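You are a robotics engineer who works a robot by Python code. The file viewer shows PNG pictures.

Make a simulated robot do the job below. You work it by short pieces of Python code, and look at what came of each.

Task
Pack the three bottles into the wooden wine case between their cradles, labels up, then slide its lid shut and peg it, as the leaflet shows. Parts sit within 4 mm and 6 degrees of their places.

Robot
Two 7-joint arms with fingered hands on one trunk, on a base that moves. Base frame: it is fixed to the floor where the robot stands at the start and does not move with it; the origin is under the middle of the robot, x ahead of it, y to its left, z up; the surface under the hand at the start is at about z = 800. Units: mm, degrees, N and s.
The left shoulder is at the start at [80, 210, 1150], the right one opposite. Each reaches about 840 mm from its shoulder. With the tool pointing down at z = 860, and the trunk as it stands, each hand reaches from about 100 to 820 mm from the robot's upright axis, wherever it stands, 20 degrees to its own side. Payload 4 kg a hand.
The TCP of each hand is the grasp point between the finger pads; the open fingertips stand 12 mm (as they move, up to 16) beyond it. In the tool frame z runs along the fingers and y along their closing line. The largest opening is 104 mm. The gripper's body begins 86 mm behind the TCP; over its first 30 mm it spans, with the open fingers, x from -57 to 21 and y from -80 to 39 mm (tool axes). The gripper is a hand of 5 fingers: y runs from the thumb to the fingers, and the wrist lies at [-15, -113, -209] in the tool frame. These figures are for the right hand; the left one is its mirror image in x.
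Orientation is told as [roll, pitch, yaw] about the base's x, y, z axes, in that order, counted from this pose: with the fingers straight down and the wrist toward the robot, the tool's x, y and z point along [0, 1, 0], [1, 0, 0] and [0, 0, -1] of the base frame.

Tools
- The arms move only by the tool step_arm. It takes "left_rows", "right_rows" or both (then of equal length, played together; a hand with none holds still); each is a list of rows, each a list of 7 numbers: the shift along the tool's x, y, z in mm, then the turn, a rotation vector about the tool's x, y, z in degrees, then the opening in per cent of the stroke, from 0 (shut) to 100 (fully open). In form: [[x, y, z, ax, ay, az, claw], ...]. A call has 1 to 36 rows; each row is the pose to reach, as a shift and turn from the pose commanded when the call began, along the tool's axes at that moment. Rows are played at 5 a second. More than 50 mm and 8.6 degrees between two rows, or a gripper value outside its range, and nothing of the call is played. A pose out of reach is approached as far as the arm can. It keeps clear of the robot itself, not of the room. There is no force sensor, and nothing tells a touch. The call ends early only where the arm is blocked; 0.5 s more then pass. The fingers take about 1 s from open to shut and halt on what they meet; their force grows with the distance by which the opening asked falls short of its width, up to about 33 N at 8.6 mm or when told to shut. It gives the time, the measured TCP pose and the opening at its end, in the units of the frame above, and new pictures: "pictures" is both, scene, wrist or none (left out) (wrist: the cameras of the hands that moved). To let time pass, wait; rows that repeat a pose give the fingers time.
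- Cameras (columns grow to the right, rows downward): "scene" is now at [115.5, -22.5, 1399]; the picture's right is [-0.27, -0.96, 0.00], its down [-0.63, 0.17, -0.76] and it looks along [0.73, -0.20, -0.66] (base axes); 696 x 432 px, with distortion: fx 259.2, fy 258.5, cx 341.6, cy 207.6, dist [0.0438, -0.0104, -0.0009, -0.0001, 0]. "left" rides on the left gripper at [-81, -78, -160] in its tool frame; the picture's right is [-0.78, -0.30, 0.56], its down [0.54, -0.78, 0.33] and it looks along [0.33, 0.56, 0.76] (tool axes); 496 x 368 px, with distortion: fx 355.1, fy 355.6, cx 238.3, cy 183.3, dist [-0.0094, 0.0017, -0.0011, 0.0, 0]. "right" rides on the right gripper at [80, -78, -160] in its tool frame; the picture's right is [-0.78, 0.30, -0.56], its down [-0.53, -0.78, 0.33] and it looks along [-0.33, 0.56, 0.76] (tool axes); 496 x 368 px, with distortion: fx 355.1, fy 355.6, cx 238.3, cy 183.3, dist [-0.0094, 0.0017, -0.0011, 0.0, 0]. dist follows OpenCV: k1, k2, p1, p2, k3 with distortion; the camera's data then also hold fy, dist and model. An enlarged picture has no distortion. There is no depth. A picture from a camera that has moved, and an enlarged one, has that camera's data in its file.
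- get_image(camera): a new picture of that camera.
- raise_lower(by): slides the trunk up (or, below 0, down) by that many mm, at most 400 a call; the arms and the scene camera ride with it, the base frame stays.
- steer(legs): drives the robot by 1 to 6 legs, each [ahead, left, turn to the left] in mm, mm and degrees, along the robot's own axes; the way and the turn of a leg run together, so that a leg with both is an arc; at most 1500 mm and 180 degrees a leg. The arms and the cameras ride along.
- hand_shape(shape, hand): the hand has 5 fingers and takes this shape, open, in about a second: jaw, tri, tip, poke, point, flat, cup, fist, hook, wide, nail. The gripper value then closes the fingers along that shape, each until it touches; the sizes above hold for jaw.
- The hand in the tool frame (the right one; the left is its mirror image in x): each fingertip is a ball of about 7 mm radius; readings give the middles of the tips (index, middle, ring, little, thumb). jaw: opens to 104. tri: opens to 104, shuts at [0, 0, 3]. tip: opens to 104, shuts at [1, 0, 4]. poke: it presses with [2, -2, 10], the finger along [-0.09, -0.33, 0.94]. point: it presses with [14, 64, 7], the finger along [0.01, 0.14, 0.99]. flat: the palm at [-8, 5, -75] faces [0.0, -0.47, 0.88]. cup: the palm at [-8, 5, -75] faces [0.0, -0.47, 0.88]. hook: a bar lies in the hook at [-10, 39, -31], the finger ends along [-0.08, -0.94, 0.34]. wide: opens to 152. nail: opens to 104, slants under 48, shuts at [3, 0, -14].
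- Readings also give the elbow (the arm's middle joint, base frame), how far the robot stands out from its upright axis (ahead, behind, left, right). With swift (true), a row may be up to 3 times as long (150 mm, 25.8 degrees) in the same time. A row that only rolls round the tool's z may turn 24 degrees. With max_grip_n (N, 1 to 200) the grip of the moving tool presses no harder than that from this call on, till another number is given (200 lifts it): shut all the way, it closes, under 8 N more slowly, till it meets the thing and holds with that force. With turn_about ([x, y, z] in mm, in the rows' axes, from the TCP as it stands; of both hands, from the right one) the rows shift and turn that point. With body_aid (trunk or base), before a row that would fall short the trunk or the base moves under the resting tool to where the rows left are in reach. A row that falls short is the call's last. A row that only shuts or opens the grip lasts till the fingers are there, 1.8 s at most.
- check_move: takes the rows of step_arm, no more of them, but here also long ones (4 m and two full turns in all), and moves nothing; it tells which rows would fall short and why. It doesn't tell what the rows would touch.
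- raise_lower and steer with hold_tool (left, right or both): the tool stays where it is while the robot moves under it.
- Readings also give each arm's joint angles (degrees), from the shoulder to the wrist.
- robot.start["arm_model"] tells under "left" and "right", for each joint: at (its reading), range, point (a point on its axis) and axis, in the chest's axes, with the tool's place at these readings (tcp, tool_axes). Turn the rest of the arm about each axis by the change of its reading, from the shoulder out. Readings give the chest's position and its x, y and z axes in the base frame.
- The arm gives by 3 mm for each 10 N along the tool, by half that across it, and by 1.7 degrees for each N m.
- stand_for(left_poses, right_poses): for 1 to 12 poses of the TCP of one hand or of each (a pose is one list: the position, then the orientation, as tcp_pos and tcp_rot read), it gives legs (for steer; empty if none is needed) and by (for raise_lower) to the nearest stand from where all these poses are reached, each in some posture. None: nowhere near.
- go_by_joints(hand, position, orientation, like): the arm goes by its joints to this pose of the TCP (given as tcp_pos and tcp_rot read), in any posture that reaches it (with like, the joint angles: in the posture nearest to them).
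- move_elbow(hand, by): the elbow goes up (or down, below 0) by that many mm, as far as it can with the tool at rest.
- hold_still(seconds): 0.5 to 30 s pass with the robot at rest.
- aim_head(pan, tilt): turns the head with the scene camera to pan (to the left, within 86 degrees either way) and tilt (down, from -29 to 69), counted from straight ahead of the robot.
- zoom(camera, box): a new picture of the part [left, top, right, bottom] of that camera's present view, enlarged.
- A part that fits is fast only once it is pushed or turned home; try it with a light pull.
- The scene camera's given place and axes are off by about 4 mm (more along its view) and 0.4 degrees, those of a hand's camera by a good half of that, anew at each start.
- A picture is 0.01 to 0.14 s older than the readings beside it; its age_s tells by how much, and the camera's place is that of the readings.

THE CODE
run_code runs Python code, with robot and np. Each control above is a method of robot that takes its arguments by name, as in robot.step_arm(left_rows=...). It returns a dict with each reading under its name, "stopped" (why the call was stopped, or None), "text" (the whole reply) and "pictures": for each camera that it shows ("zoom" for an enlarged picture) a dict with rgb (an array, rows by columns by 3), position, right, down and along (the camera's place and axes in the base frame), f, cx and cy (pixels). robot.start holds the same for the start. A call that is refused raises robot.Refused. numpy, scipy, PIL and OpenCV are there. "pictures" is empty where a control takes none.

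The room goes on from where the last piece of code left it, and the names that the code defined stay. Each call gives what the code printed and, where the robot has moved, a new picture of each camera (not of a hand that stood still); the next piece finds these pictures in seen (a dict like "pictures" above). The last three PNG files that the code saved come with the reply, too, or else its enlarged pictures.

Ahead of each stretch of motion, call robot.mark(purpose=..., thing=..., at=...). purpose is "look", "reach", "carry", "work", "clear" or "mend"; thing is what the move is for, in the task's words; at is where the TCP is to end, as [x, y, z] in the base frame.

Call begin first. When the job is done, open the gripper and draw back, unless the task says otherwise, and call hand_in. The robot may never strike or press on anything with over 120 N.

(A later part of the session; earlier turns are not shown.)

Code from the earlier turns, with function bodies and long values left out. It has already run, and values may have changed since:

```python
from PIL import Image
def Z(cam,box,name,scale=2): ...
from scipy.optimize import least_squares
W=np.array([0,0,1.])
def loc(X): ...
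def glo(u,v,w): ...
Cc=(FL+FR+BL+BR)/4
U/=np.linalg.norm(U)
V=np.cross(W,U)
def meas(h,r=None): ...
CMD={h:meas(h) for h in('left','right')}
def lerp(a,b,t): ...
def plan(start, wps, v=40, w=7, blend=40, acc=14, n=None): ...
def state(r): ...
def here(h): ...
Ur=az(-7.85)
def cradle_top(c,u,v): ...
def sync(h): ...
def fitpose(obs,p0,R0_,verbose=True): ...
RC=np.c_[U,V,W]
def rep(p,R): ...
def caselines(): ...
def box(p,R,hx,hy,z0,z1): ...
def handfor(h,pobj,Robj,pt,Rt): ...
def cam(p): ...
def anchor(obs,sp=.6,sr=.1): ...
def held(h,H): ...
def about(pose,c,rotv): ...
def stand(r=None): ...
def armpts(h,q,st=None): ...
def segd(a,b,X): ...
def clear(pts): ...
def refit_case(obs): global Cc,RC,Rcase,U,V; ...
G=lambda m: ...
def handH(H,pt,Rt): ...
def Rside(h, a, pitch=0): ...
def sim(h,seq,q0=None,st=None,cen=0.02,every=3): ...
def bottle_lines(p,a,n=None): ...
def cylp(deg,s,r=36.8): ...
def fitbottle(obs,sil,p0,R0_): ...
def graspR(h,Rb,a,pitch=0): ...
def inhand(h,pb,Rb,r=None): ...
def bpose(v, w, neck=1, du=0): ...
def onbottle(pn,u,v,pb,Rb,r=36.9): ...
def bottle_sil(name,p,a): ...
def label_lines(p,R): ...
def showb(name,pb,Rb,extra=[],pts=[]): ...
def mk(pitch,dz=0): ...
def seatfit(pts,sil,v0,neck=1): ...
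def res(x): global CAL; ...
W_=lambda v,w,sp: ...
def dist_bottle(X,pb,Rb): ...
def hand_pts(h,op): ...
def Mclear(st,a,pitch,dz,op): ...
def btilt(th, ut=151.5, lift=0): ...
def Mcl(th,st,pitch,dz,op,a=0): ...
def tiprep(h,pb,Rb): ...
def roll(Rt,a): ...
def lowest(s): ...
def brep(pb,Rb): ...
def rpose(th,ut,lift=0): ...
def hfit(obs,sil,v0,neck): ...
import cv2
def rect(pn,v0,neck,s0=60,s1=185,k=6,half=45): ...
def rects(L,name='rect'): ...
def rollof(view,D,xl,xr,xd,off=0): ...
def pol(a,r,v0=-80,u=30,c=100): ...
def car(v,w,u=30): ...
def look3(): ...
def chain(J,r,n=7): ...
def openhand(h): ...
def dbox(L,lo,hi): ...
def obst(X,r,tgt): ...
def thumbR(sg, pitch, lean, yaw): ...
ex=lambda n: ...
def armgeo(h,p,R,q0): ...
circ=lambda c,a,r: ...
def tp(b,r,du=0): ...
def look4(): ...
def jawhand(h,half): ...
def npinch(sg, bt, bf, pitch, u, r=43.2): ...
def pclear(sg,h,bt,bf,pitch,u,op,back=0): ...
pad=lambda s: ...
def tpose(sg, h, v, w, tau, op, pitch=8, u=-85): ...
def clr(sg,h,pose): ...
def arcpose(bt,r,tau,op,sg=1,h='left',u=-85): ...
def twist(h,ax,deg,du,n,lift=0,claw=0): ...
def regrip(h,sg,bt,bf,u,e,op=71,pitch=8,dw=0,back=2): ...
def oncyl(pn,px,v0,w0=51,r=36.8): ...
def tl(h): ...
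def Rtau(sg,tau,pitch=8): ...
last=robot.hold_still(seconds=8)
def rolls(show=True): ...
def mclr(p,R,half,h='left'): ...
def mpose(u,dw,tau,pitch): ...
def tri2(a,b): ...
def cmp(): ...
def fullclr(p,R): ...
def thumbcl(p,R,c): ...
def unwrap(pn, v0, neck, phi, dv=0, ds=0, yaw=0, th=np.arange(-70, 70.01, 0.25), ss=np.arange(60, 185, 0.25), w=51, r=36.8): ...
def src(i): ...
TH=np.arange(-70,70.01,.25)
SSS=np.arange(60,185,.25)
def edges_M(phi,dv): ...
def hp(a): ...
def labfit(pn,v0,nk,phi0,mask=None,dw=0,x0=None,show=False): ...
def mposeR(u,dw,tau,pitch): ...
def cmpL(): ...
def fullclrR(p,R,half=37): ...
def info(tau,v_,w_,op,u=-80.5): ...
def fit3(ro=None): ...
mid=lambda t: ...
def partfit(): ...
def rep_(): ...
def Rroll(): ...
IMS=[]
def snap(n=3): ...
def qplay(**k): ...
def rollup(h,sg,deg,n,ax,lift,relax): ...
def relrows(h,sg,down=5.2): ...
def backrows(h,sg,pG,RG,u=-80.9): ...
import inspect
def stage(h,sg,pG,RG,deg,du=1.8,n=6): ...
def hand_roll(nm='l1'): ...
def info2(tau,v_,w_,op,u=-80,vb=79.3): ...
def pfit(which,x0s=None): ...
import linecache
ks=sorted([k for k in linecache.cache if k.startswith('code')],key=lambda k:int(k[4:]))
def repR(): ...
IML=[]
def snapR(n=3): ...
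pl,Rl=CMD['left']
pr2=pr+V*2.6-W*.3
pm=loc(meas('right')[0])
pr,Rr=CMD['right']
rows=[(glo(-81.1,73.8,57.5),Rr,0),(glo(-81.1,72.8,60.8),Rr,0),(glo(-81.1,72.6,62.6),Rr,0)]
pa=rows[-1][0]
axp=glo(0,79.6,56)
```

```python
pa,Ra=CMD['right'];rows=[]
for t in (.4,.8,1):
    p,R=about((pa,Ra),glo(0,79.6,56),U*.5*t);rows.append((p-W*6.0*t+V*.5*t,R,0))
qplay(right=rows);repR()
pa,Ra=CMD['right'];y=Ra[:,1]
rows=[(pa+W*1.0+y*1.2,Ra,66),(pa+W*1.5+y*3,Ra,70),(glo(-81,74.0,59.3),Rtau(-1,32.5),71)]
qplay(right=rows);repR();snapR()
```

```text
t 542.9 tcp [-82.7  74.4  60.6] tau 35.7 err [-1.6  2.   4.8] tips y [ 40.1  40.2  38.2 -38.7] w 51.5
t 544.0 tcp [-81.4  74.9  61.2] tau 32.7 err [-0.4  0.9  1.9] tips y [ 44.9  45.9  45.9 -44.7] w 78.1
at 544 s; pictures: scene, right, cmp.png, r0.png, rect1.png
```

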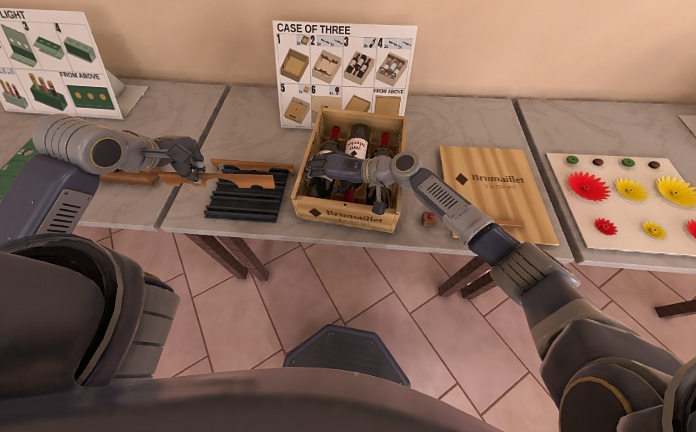

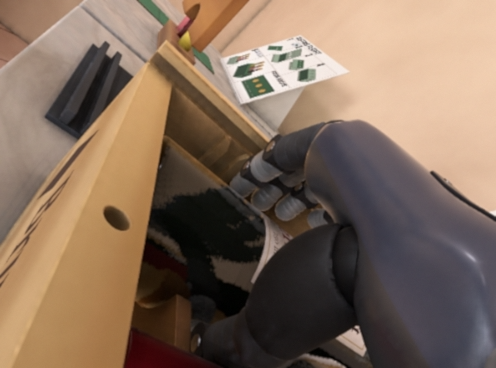

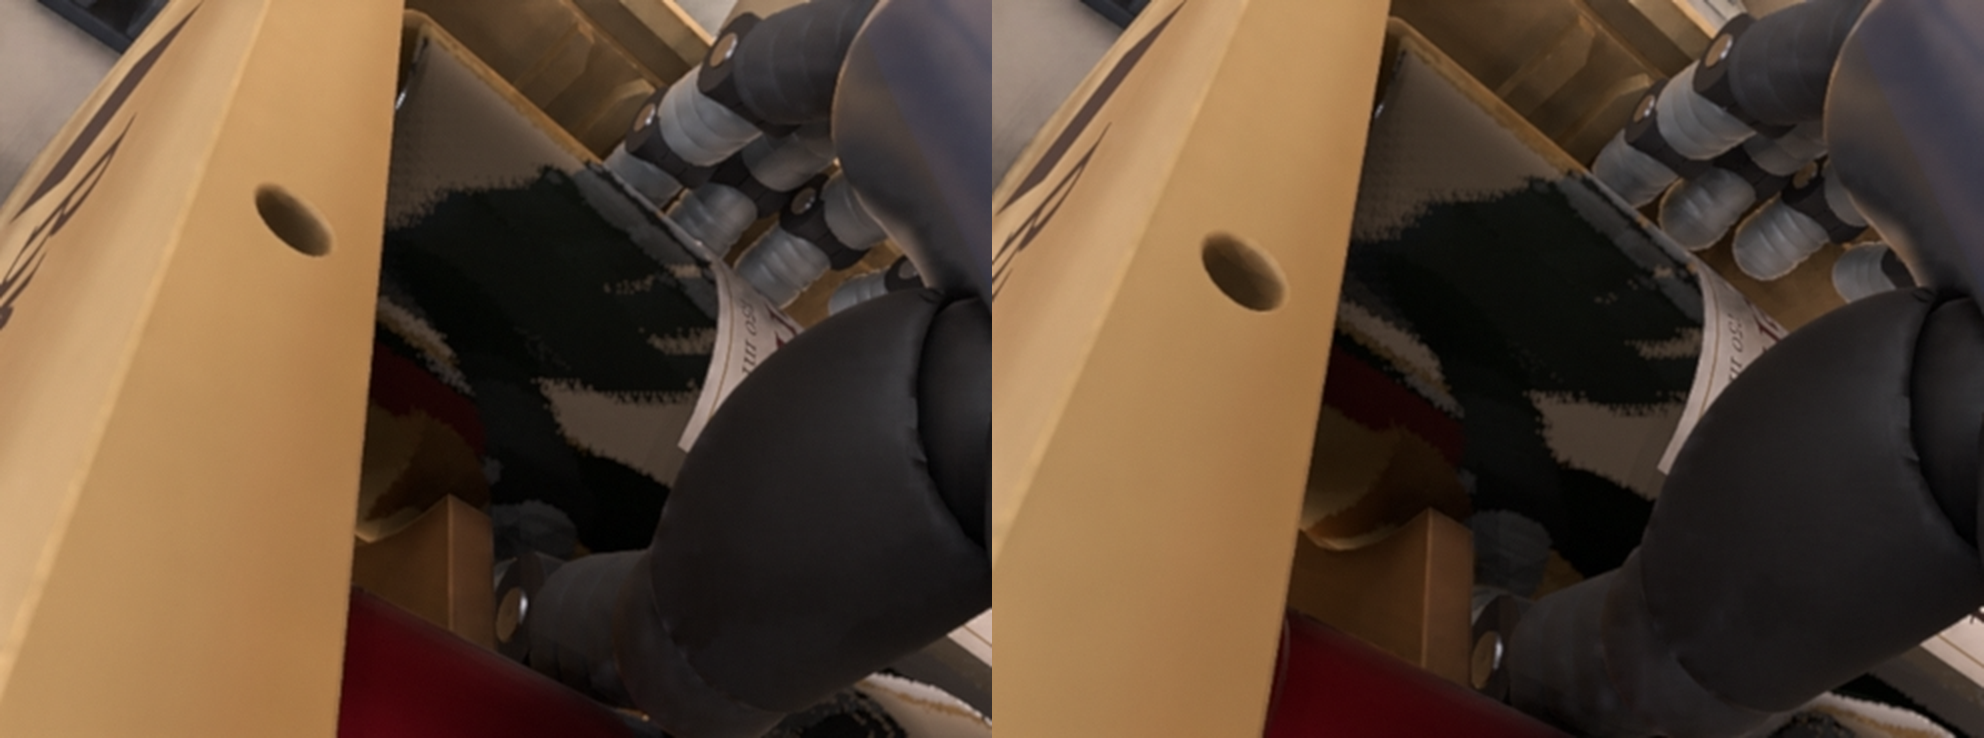

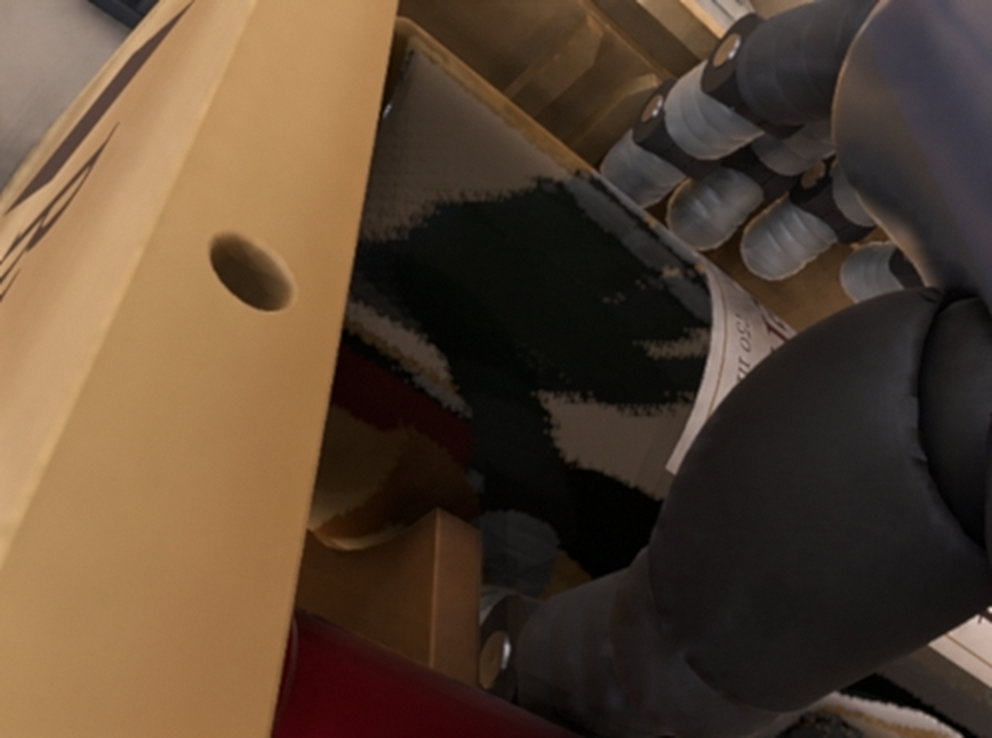

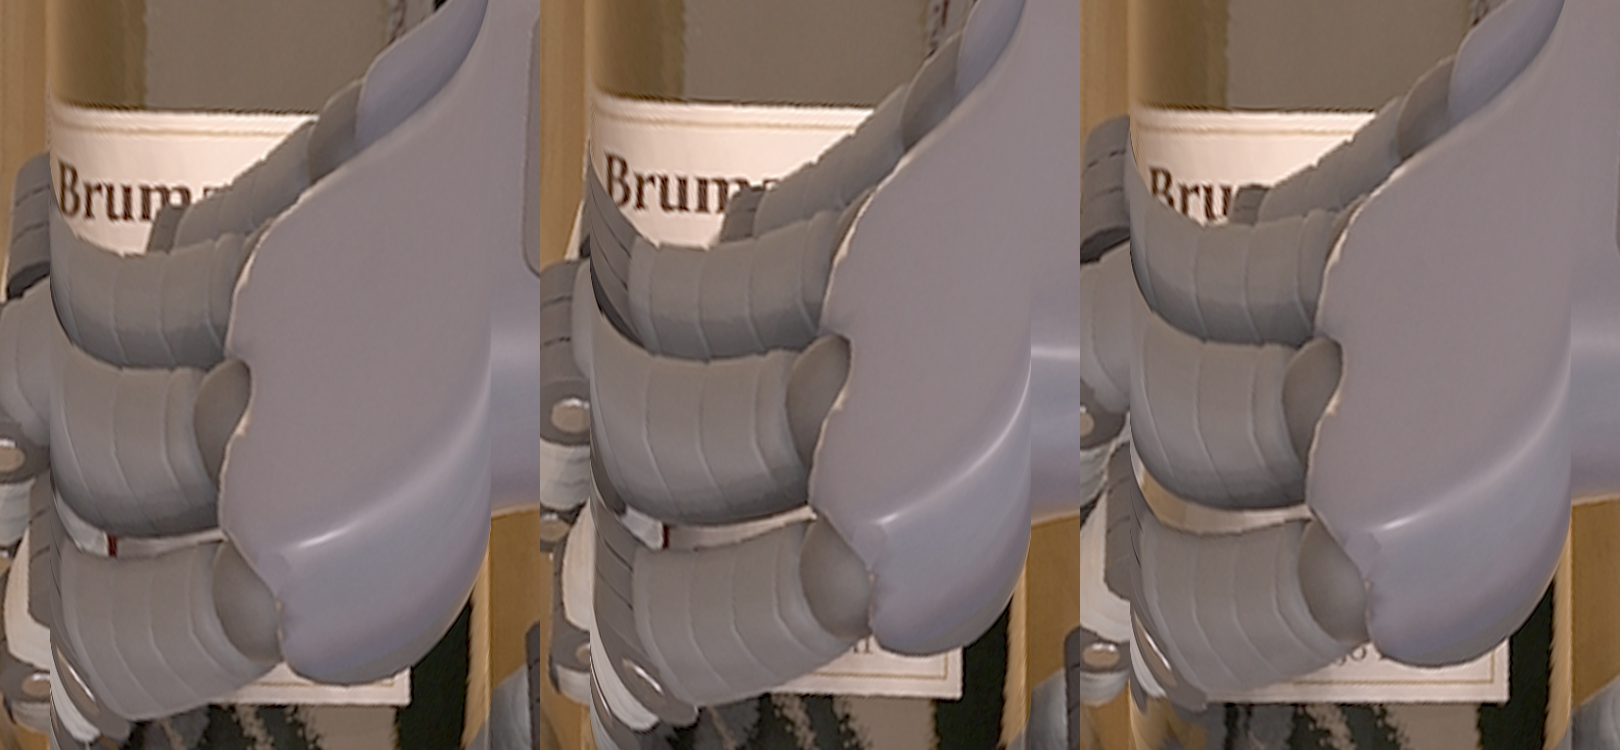

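```python
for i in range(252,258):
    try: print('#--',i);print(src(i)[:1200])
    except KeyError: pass
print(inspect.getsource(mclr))
for tau in (0,2,5,8): print(tau,mclr(*mposeR(82,5,tau,15),47,h='right'),mclr(*mposeR(82,5,tau,15),41,h='right'))
```

```text
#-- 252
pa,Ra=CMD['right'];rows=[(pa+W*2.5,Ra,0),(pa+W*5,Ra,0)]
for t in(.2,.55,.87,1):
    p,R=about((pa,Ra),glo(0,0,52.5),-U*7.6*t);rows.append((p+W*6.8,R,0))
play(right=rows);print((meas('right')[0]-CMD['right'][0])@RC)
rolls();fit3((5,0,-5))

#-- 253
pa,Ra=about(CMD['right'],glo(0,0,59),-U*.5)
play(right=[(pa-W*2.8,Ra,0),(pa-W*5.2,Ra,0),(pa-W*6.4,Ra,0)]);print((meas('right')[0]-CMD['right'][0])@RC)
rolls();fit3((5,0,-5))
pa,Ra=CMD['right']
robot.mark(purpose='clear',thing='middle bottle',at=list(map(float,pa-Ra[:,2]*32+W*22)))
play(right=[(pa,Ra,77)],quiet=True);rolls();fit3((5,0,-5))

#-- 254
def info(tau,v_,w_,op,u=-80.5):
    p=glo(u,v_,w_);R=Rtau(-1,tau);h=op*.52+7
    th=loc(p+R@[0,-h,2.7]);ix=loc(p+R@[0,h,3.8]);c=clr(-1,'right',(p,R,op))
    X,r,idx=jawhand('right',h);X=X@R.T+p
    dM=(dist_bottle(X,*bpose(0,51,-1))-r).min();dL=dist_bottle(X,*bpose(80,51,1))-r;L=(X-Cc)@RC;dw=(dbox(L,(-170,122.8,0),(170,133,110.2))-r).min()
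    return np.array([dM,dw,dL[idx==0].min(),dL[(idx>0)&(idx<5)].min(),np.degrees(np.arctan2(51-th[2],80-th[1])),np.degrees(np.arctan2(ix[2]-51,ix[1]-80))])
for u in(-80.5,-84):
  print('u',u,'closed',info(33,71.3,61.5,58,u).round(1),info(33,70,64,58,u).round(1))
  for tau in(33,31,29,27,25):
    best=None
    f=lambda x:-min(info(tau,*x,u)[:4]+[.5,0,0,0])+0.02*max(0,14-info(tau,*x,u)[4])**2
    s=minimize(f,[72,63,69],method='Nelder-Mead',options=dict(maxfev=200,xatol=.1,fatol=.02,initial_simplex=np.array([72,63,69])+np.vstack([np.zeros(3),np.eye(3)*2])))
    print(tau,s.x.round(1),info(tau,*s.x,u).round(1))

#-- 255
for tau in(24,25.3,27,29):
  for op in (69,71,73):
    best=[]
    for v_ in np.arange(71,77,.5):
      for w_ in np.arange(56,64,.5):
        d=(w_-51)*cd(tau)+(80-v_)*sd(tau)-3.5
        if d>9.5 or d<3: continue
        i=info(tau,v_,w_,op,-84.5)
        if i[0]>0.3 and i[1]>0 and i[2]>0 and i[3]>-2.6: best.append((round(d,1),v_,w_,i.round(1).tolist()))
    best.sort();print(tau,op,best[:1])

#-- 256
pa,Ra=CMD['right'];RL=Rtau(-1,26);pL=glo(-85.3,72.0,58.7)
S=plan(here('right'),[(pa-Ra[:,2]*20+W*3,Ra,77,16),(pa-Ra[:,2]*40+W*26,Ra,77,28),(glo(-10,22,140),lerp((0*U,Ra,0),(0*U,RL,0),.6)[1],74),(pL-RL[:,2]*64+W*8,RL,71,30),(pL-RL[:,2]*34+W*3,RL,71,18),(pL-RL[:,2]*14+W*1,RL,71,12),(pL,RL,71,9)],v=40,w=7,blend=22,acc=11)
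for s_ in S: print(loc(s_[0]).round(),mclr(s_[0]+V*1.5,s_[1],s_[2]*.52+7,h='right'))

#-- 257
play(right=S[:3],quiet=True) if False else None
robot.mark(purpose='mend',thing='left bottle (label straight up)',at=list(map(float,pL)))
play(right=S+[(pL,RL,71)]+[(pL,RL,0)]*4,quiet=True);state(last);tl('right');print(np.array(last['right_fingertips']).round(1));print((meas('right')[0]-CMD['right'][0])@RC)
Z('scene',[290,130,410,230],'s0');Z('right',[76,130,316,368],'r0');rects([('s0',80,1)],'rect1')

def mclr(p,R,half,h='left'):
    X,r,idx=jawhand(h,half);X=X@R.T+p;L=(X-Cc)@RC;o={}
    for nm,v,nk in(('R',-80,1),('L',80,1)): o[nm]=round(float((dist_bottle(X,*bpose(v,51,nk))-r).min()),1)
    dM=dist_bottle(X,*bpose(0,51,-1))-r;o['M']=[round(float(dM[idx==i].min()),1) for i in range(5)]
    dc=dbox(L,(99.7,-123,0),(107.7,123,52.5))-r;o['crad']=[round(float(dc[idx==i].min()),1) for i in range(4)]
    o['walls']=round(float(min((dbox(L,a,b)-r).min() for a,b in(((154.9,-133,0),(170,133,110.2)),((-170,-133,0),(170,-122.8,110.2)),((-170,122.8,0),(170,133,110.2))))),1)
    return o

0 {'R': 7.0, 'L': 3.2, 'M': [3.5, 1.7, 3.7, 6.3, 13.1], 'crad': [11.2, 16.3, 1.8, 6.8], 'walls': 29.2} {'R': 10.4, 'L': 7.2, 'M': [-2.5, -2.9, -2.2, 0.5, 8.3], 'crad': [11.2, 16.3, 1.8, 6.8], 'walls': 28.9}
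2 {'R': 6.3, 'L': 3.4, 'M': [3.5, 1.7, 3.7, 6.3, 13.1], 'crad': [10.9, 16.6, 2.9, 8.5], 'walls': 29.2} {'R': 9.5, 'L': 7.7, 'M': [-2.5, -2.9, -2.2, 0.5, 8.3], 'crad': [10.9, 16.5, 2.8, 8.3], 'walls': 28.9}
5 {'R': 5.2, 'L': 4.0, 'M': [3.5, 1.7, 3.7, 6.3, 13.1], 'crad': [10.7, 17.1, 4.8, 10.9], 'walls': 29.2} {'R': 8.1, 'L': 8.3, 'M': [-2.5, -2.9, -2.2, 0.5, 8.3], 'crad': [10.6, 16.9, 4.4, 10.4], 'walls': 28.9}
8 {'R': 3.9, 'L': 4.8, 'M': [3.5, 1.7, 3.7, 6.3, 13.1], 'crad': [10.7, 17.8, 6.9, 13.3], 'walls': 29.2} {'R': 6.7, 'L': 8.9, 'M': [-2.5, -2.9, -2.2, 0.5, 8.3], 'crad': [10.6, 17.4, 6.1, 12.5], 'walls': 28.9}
at 544 s; pictures: none, as the robot has not moved
```

```python
rows=[(glo(-81.3,v_-1.6-min(i,2)*.4,w_+.3),Rtau(-1,t),op) for i,(t,v_,w_,op) in enumerate([(29.8,74.3,62.2,72),(27.3,73.1,64.8,72),(25.3,71.3,68.5,72),(25,69.8,75,72),(25,67.3,86,71)])]
pM,RM_=mposeR(82,5,3,15);hovM=pM-RM_[:,2]*22+W*18
S=plan(rows[-1],[(glo(-78,50,122),Rtau(-1,24),72,28),(glo(10,15,140),lerp((0*U,Rtau(-1,24),0),(0*U,RM_,0),.7)[1],77),(hovM,RM_,77,25)],v=40,w=7.5,blend=30,acc=14)
print([min(mclr(s_[0],s_[1],s_[2]*.52+7,h='right')['walls'],99) for s_ in S],len(S))
robot.mark(purpose='reach',thing='middle bottle (its label)',at=list(map(float,pM)))
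qplay(right=rows+S);print((meas('right')[0]-CMD['right'][0])@RC)
ro=rolls();fit3(ro)
```

```text
[12.2, 24.3, 40.2, 51.1, 58.7, 61.1, 61.2, 46.7, 38.4] 9
[-1.45  1.36  0.41]
t 548.0 L,M,R (roll,y,area) [(3.9, 326.9, 8842), (8.1, 324.8, 9001), (-6.6, 339.6, 9181)]
   fit [([4.92, 0.15, 0.05, 0.53], 0.07), ([9.59, -0.01, 0.41, 0.72], 0.059), ([-4.54, -0.54, -2.08, 0.71], 0.061)]
at 548 s; pictures: scene, right, rect1.png
```

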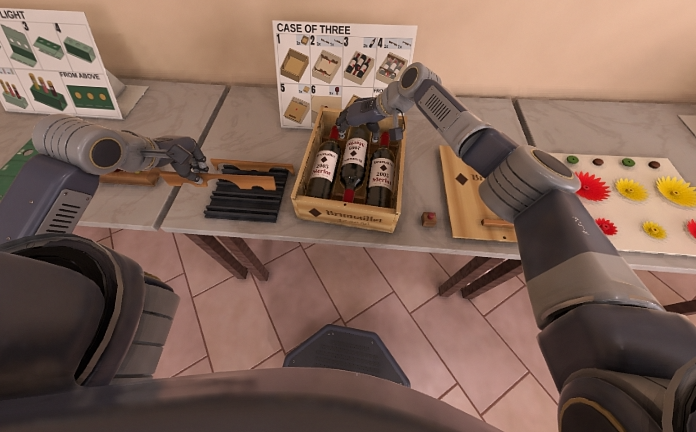

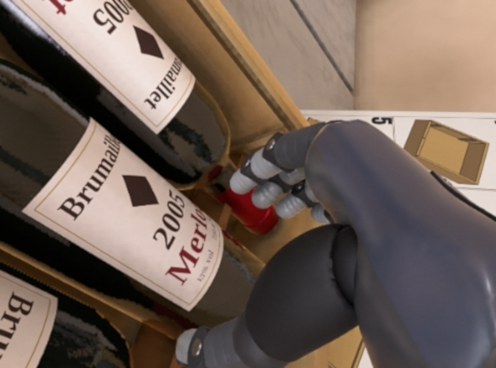

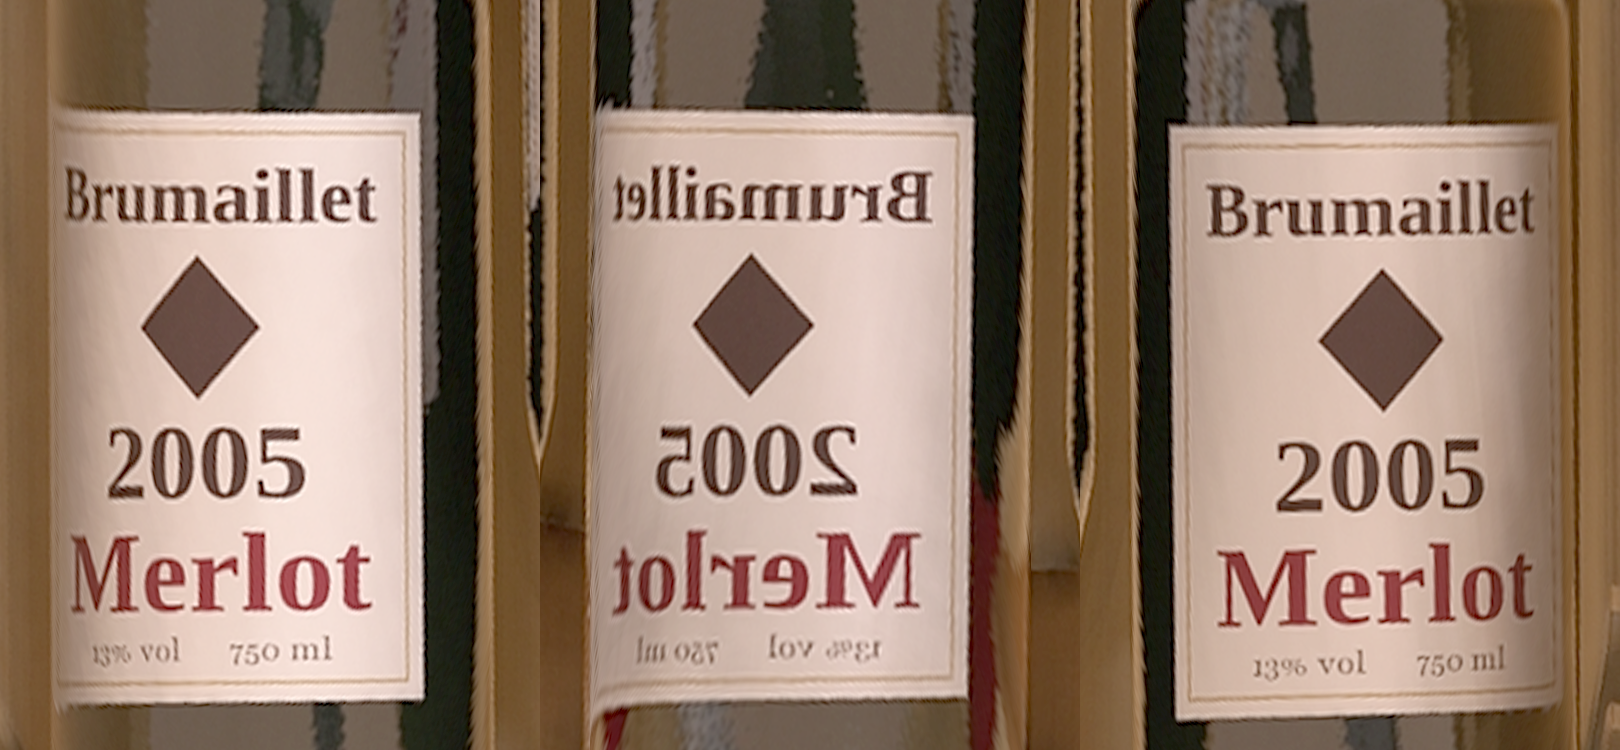

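```python
Z('right',[0,90,260,340],'r1');Z('right',[0,0,240,180],'r2');Z('right',[0,230,160,368],'r3')
print('M',labfit('r1',0,-1,9,x0=[9,0,0,0]))
print('L',labfit('r2',80,1,4,x0=[4,0,0,0],mask=(SSS>105)[:,None]&np.ones_like(TH,bool)[None]))
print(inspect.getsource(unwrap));print(TH[[0,-1]],len(TH),SSS[[0,-1]])
ims=[unwrap('s2',80,1,4.92,dv=.15,ds=.05,yaw=.53),unwrap('s3',0,-1,9.59,dv=0,ds=.41,yaw=.72),unwrap('s4',-80,1,-4.54,dv=-.54,ds=-2.08,yaw=.71)]
im=np.hstack([x[::-1,::-1].clip(0,255).astype('uint8') for x in ims]).copy();n=len(TH)
for k in range(3): im[:,k*n+n//2]=(0,255,0)
Image.fromarray(im).save('a.png')
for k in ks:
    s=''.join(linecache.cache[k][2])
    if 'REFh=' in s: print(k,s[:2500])
```

```text
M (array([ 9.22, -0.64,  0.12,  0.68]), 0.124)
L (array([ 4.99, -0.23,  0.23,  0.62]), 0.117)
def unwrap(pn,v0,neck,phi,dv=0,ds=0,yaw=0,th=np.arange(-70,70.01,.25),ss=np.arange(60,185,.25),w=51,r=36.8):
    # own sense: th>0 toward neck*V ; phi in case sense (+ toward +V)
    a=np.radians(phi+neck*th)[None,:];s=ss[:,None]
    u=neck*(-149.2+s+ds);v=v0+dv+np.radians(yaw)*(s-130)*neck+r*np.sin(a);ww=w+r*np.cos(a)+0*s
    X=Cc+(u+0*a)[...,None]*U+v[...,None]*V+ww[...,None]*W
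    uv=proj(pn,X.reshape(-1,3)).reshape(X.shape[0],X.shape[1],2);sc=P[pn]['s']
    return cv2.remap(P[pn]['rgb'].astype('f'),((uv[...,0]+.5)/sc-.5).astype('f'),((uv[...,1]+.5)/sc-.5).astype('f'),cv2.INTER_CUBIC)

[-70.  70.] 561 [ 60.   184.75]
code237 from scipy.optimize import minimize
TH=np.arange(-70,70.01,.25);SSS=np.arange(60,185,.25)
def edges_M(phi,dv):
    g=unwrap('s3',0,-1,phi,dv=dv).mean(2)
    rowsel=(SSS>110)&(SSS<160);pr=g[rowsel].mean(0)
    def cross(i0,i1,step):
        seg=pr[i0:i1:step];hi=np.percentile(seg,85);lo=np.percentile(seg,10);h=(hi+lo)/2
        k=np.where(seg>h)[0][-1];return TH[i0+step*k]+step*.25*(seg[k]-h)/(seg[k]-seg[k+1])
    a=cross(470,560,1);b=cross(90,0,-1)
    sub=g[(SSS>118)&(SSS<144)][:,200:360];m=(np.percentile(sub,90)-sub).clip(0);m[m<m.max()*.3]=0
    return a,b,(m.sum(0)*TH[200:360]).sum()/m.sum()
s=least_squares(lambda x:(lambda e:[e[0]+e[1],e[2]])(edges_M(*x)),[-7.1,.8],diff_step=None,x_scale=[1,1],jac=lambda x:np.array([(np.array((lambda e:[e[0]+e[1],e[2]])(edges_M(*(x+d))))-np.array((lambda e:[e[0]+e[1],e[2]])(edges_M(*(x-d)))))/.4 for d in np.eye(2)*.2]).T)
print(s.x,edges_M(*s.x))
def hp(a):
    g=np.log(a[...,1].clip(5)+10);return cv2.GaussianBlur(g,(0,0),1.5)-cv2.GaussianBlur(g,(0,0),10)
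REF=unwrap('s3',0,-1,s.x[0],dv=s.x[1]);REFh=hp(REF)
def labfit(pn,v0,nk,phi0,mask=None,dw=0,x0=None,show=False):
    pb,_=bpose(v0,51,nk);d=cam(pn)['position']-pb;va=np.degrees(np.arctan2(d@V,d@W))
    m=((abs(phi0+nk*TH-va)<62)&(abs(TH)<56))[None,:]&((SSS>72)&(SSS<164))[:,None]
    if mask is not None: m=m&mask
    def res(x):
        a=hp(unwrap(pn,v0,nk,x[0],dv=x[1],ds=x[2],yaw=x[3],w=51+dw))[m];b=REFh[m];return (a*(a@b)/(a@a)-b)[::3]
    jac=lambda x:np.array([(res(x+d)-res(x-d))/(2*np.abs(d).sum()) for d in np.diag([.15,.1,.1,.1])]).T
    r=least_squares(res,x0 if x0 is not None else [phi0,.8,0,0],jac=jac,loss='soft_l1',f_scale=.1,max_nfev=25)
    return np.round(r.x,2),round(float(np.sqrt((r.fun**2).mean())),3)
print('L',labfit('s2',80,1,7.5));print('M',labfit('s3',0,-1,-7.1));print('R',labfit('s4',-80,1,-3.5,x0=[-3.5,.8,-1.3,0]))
at 548 s; pictures: r2.png, r3.png, a.png
```

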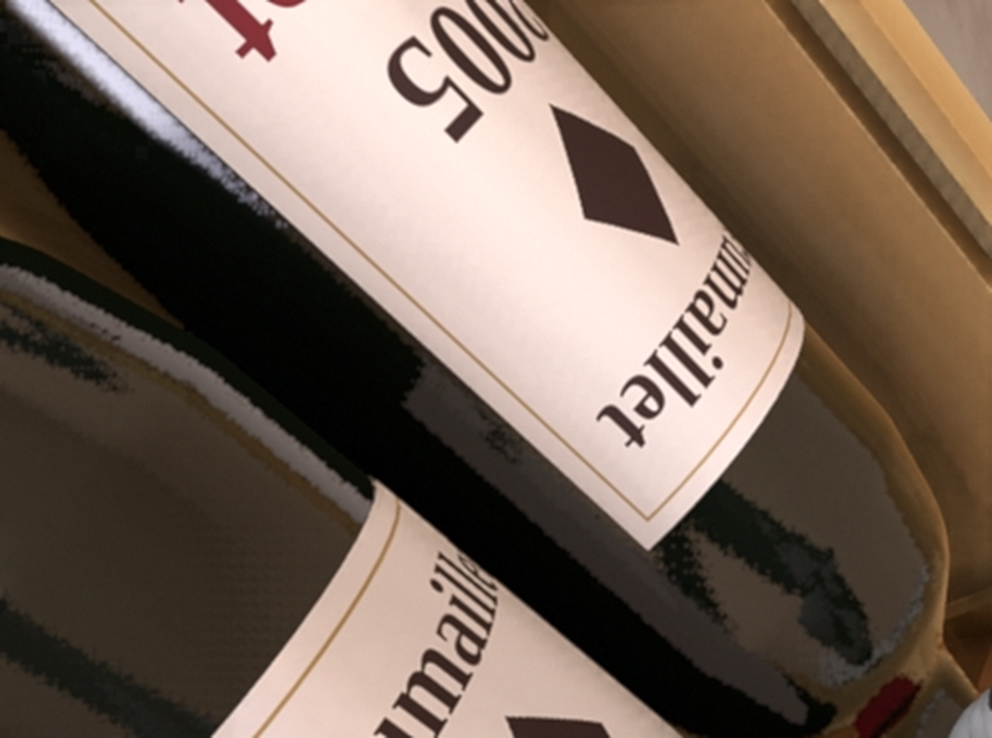

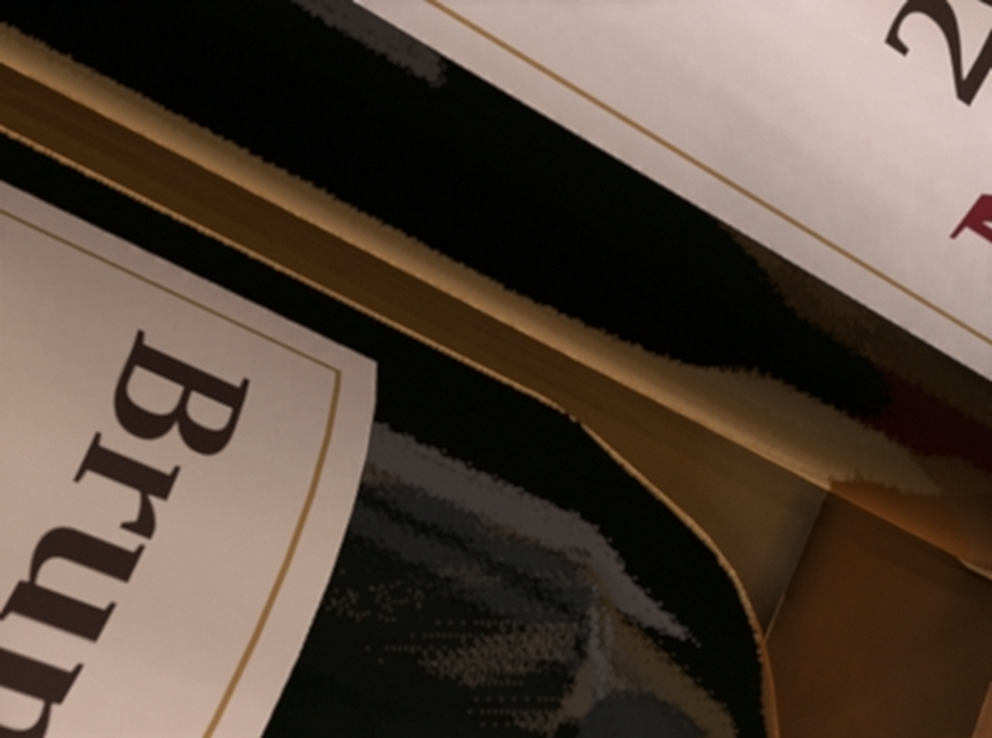

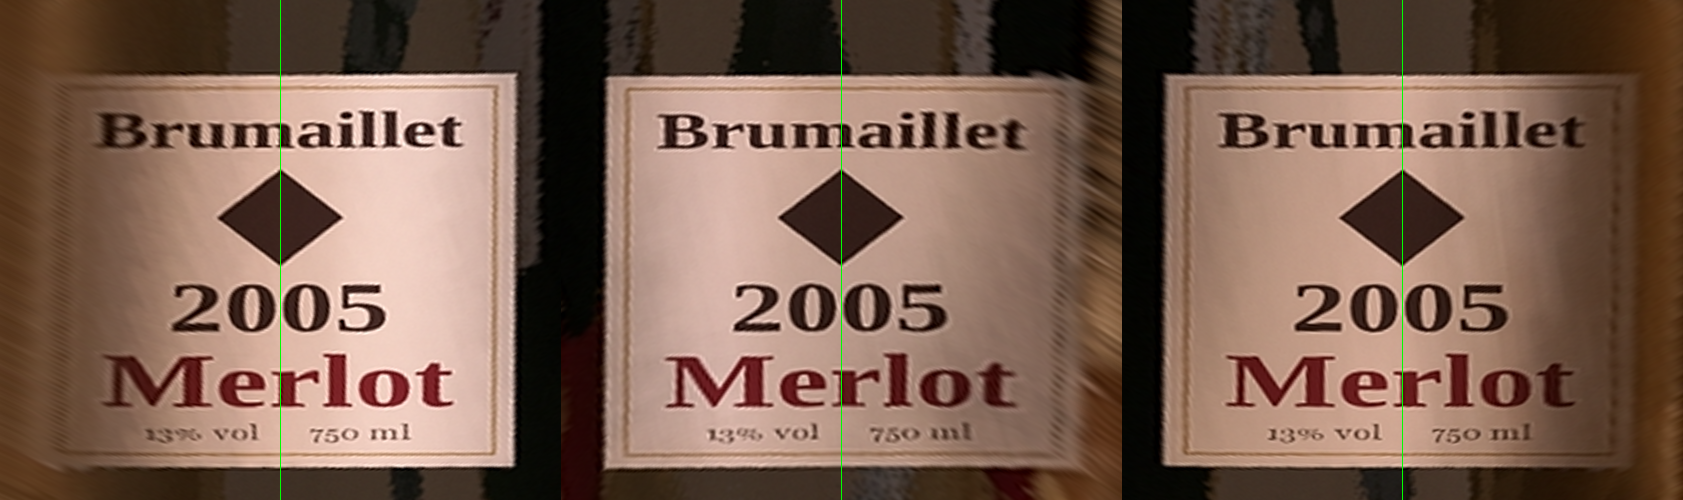

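```python
K21=cv2.getStructuringElement(cv2.MORPH_RECT,(23,23))
def txt(a):
    g=cv2.GaussianBlur(a[...,1].astype('f'),(0,0),.8)+8;return cv2.GaussianBlur(1-g/cv2.morphologyEx(g,cv2.MORPH_CLOSE,K21),(0,0),1.6)
refs=[unwrap('s2',80,1,4.92,dv=.15,ds=.05,yaw=.53),unwrap('s4',-80,1,-4.54,dv=-.54,ds=-2.08,yaw=.71)]
REFT={80:txt(refs[0]),-80:txt(refs[1]),0:txt(unwrap('s3',0,-1,9.59,dv=0,ds=.41,yaw=.72))}
def labmask(a,gam=1):
    a=cv2.GaussianBlur(a,(0,0),1.5);lab=((a[...,0]-a[...,2])>0.135*gam*a[...,0])&(a.mean(2)>95)&((a[...,0]-a[...,2])<0.33*gam*a[...,0])
    lab=cv2.morphologyEx(lab.astype('uint8'),cv2.MORPH_OPEN,np.ones((3,3),'uint8'))
    lab=cv2.morphologyEx(lab,cv2.MORPH_CLOSE,np.ones((15,15),'uint8'));lab=cv2.morphologyEx(lab,cv2.MORPH_OPEN,np.ones((17,17),'uint8'))
    return cv2.erode(lab,np.ones((7,7),'uint8')).astype(bool)
def tfit(pn,v0,x0,mask=None,dw=0,show=None):
    nk=1 if v0 else -1;x=np.array(x0,float);pb,_=bpose(v0,51,nk);d=cam(pn)['position']-pb;va=np.degrees(np.arctan2(d@V,d@W))
    uw=lambda x:unwrap(pn,v0,nk,x[0],dv=x[1],ds=x[2],yaw=x[3],w=51+dw)
    for sg in (3,0):
        bl=(lambda z:cv2.GaussianBlur(z,(0,0),sg)) if sg else (lambda z:z)
        m=((abs(x[0]+nk*TH-va)<68)&(abs(TH)<58))[None,:]&((SSS>68)&(SSS<166))[:,None]&labmask(uw(x))
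        if mask is not None: m=m&mask
        b=bl(REFT[v0])[m]
        def res(x):
            a=bl(txt(uw(x)))[m];return np.r_[(a*(a@b)/(a@a)-b)[::2],x[3]*.02]
        jac=lambda x:np.array([(res(x+d)-res(x-d))/(2*np.abs(d).sum()) for d in np.diag([.15,.1,.1,.1])]).T
        r=least_squares(res,x,jac=jac,loss='soft_l1',f_scale=.05,max_nfev=20);x=r.x
    if show:
        im=uw(x).clip(0,255);im[~m]*=.45;im[...,1]=np.where(REFT[v0]>.25,im[...,1]*.6+60,im[...,1]);Image.fromarray(im[::-1,::-1].astype('uint8')).save(show)
    return np.round(x,2),round(float(np.sqrt((r.fun**2).mean())),3),int(m.sum())
# saved rectified strips as pseudo pictures
def unwrap_rect(img,v0,x,dw=0):
    pb,Rb=bpose(v0,51,1);o=cam('s2')['position'];a=Rb[:,2];d=o-pb;d=d-a*(d@a);D=np.linalg.norm(d);d/=D;n=np.cross(d,U);n*=np.sign(n@V)
    an=np.radians(x[0]+TH)[None,:];s=SSS[:,None];u=-149.2+s+x[2];v=v0+x[1]+np.radians(x[3])*(s-130)+36.8*np.sin(an);ww=51+dw+36.8*np.cos(an)+0*s
    X=Cc+(u+0*an)[...,None]*U+v[...,None]*V+ww[...,None]*W;r=X-o
    rd=-(r@d);rn=r@n;al=np.arctan2(rn,rd);dd=D*np.sin(al);t=D*np.cos(al)-np.sqrt(np.maximum(36.8**2-dd**2,0))
    ss=(o-pb)@a+(r@a)*t/np.hypot(rd,rn)
    return cv2.remap((255*(img/255.)**(1/.6)).astype('f'),((45-dd)*6).astype('f'),((185-ss)*6).astype('f'),cv2.INTER_CUBIC)
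_unw=unwrap
def tfit_rect(img,v0,x0,dw=0,show=None):
    global unwrap
    unwrap=lambda pn,v0,nk,phi,dv=0,ds=0,yaw=0,w=51:unwrap_rect(img,v0,[phi,dv,ds,yaw],w-51)
    try: return tfit('s2',v0,x0,dw=dw,show=show)
    finally: unwrap=_unw
for i,(x0,dw) in enumerate([([7,.8,0,0],0),([7,.8,0,0],0),([7,.8,0,0],0),([7,.8,0,0],0),([3,.8,0,0],2),([3,0,0,.3],0)]): print('L',i,tfit_rect(IML[i],80,x0,dw,show='a.png'))
for i,(x0,dw) in zip(range(-6,0),[([-7.5,.8,-3.5,0],0),([-7.5,.8,-3.5,0],0),([-4,0,-2,0],1.5),([-4,0,-2,0],1.5),([-3,.8,-1.5,0],0),([-3,.8,-1.5,0],0)]): print('R',i,tfit_rect(IMS[i],-80,x0,dw,show='b.png' if i==-2 else None))
```

```text
L 0 (array([ 7.06,  0.77, -0.15,  0.17]), 0.017, 30180)
L 1 (array([ 7.67,  0.53, -0.19,  0.44]), 0.022, 12980)
L 2 (array([ 7.82,  0.61, -0.15,  0.29]), 0.025, 13171)
L 3 (array([ 7.97,  0.62, -0.03,  0.36]), 0.029, 12918)
L 4 (array([ 2.78,  0.43, -0.39,  0.12]), 0.034, 18148)
L 5 (array([2.52, 0.31, 0.11, 0.3 ]), 0.023, 11958)
R -6 (array([-9.59,  0.21, -4.33,  0.51]), 0.029, 17806)
R -5 (array([-4.86,  0.27, -4.29,  0.95]), 0.088, 17600)
R -4 (array([-4.5 , -0.11, -2.85,  0.79]), 0.05, 19453)
R -3 (array([-4.32,  0.1 , -2.72,  0.83]), 0.065, 19933)
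R -2 (array([-2.48,  0.47, -2.01,  0.47]), 0.05, 17824)
R -1 (array([-2.79,  0.51, -2.06,  0.47]), 0.036, 57407)
at 548 s; pictures: a.png, b.png
```

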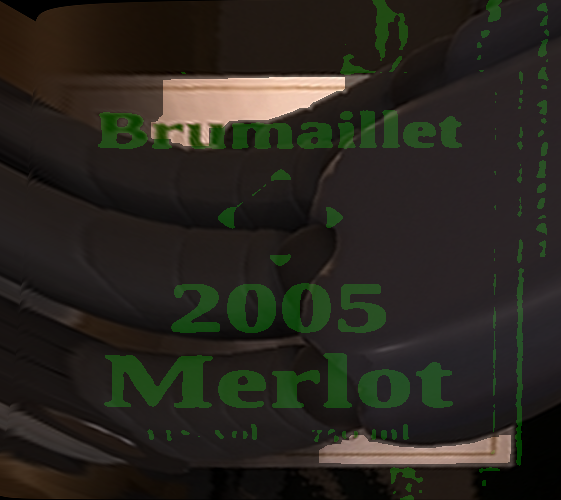

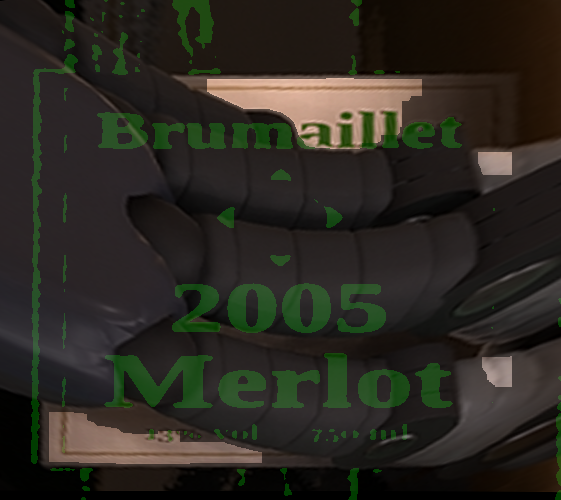

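```python
np.set_printoptions(precision=1,suppress=True)
for u in (-81,-84):
  print('u',u)
  for w_ in (61,63,66,70,76,86):
    best=max(((min(info2(t,v,w_,op,u,79.6)+[3.0,1.5,-.7,0.5]),t,v,op) for t in np.arange(23,33,2) for v in np.arange(63,77,1.) for op in (70,72,74,76,78)))
    print(w_,np.round(best,1),info2(best[1],best[2],w_,best[3],u,79.6))
for tau,v_,w_ in ((28.5,74.3,57.2),(29.3,74.5,56.8),(29.3,75,56.3)):
    a=info2(tau,v_,w_,68,-82.5,79.6);print(tau,v_,w_,a,round(a[1]+.7*a[3],1),info(tau,v_+.4,w_,62)[4:])
np.set_printoptions(precision=2,suppress=True)
```

```text
u -81
61 [ 2. 31. 73. 74.] [-0.9  1.4  3.1  1.5]
63 [ 2.3 29.  72.  74. ] [-0.4  1.7  3.9  1.8]
66 [ 3.1 27.  71.  74. ] [0.2 2.1 4.7 2.6]
70 [ 3.8 27.  70.  74. ] [0.8 3.1 5.2 4.8]
76 [ 5.4 25.  68.  70. ] [2.9 5.4 6.1 5.4]
86 [ 8.2 25.  67.  70. ] [ 5.4  7.4  8.9 13.3]
u -84
61 [ 2. 31. 73. 76.] [-1.   0.5  4.1  2.3]
63 [ 2.6 31.  72.  74. ] [-0.4  2.4  3.4  2.3]
66 [ 3.5 29.  71.  74. ] [0.7 2.7 4.2 3.2]
70 [ 4.5 27.  70.  74. ] [2.  3.1 5.2 4.8]
76 [ 6.3 25.  68.  72. ] [3.9 4.8 7.1 6.4]
86 [ 9.2 25.  66.  70. ] [ 6.7  8.4  9.9 12.8]
28.5 74.3 57.2 [ 1.3  2.   0.5 -3.3] -0.4 [21.1 34.9]
29.3 74.5 56.8 [ 0.7  2.   0.4 -3.3] -0.3 [22.5 35.1]
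29.3 75 56.3 [ 0.9  1.5  0.1 -3.3] -0.8 [23.4 34. ]
at 548 s; pictures: none, as the robot has not moved
```

```python
eR=np.array([-.5,2.5,1.5])
IN=[(25,68,78,71),(25.5,70,71,73),(27,71.7,65.5,73),(28.5,73.2,61,71.5),(29.2,74.4,57.5,69),(29.2,74.7,56,68)]
rows=[(glo(*(np.array([-82.5,v_,w_])-eR)),Rtau(-1,t-.1),op) for t,v_,w_,op in IN]
pa,Ra=CMD['right']
S=plan(here('right'),[(glo(0,18,140),lerp((0*U,Ra,0),(0*U,Rtau(-1,24),0),.4)[1],74),(glo(-79,52,122),Rtau(-1,24),72,30),(glo(-82,62.5,98),Rtau(-1,24.6),71,18),(rows[0][0],rows[0][1],71,10)],v=40,w=7.5,blend=30,acc=16)
print(len(S),[round(min(obst(jawhand('right',s_[2]*.52+7)[0]@s_[1].T+s_[0],jawhand('right',44)[1],None).values()),1) for s_ in S])
robot.mark(purpose='mend',thing='left bottle: roll its label up',at=list(map(float,glo(-82.5,74.5,57))))
qplay(right=S+rows[1:]+[rows[-1]]+[(rows[-1][0]+V*.8,rows[-1][1],0)]*3);repR();snapR();print(tfit('s2',80,[5,.2,0,.5]))
pm=loc(meas('right')[0]);print(info(29.3,pm[1]+.4,pm[2],62))
```

```text
10 [np.float64(19.0), np.float64(25.2), np.float64(32.3), np.float64(29.0), np.float64(18.8), np.float64(16.3), np.float64(12.3), np.float64(6.8), np.float64(3.4), np.float64(1.6)]
t 552.7 tcp [-84.2  72.7  59.4] tau 29.6 err [-2.2 -0.3  4.9] tips y [ 41.1  41.7  38.3 -36.3] w 56.2
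(array([5.41, 0.28, 0.21, 0.58]), 0.024, 13203)
[ 1.54  5.57 -1.99 -6.   18.27 39.8 ]
at 553 s; pictures: scene, right, cmp.png, r0.png, rect1.png
```

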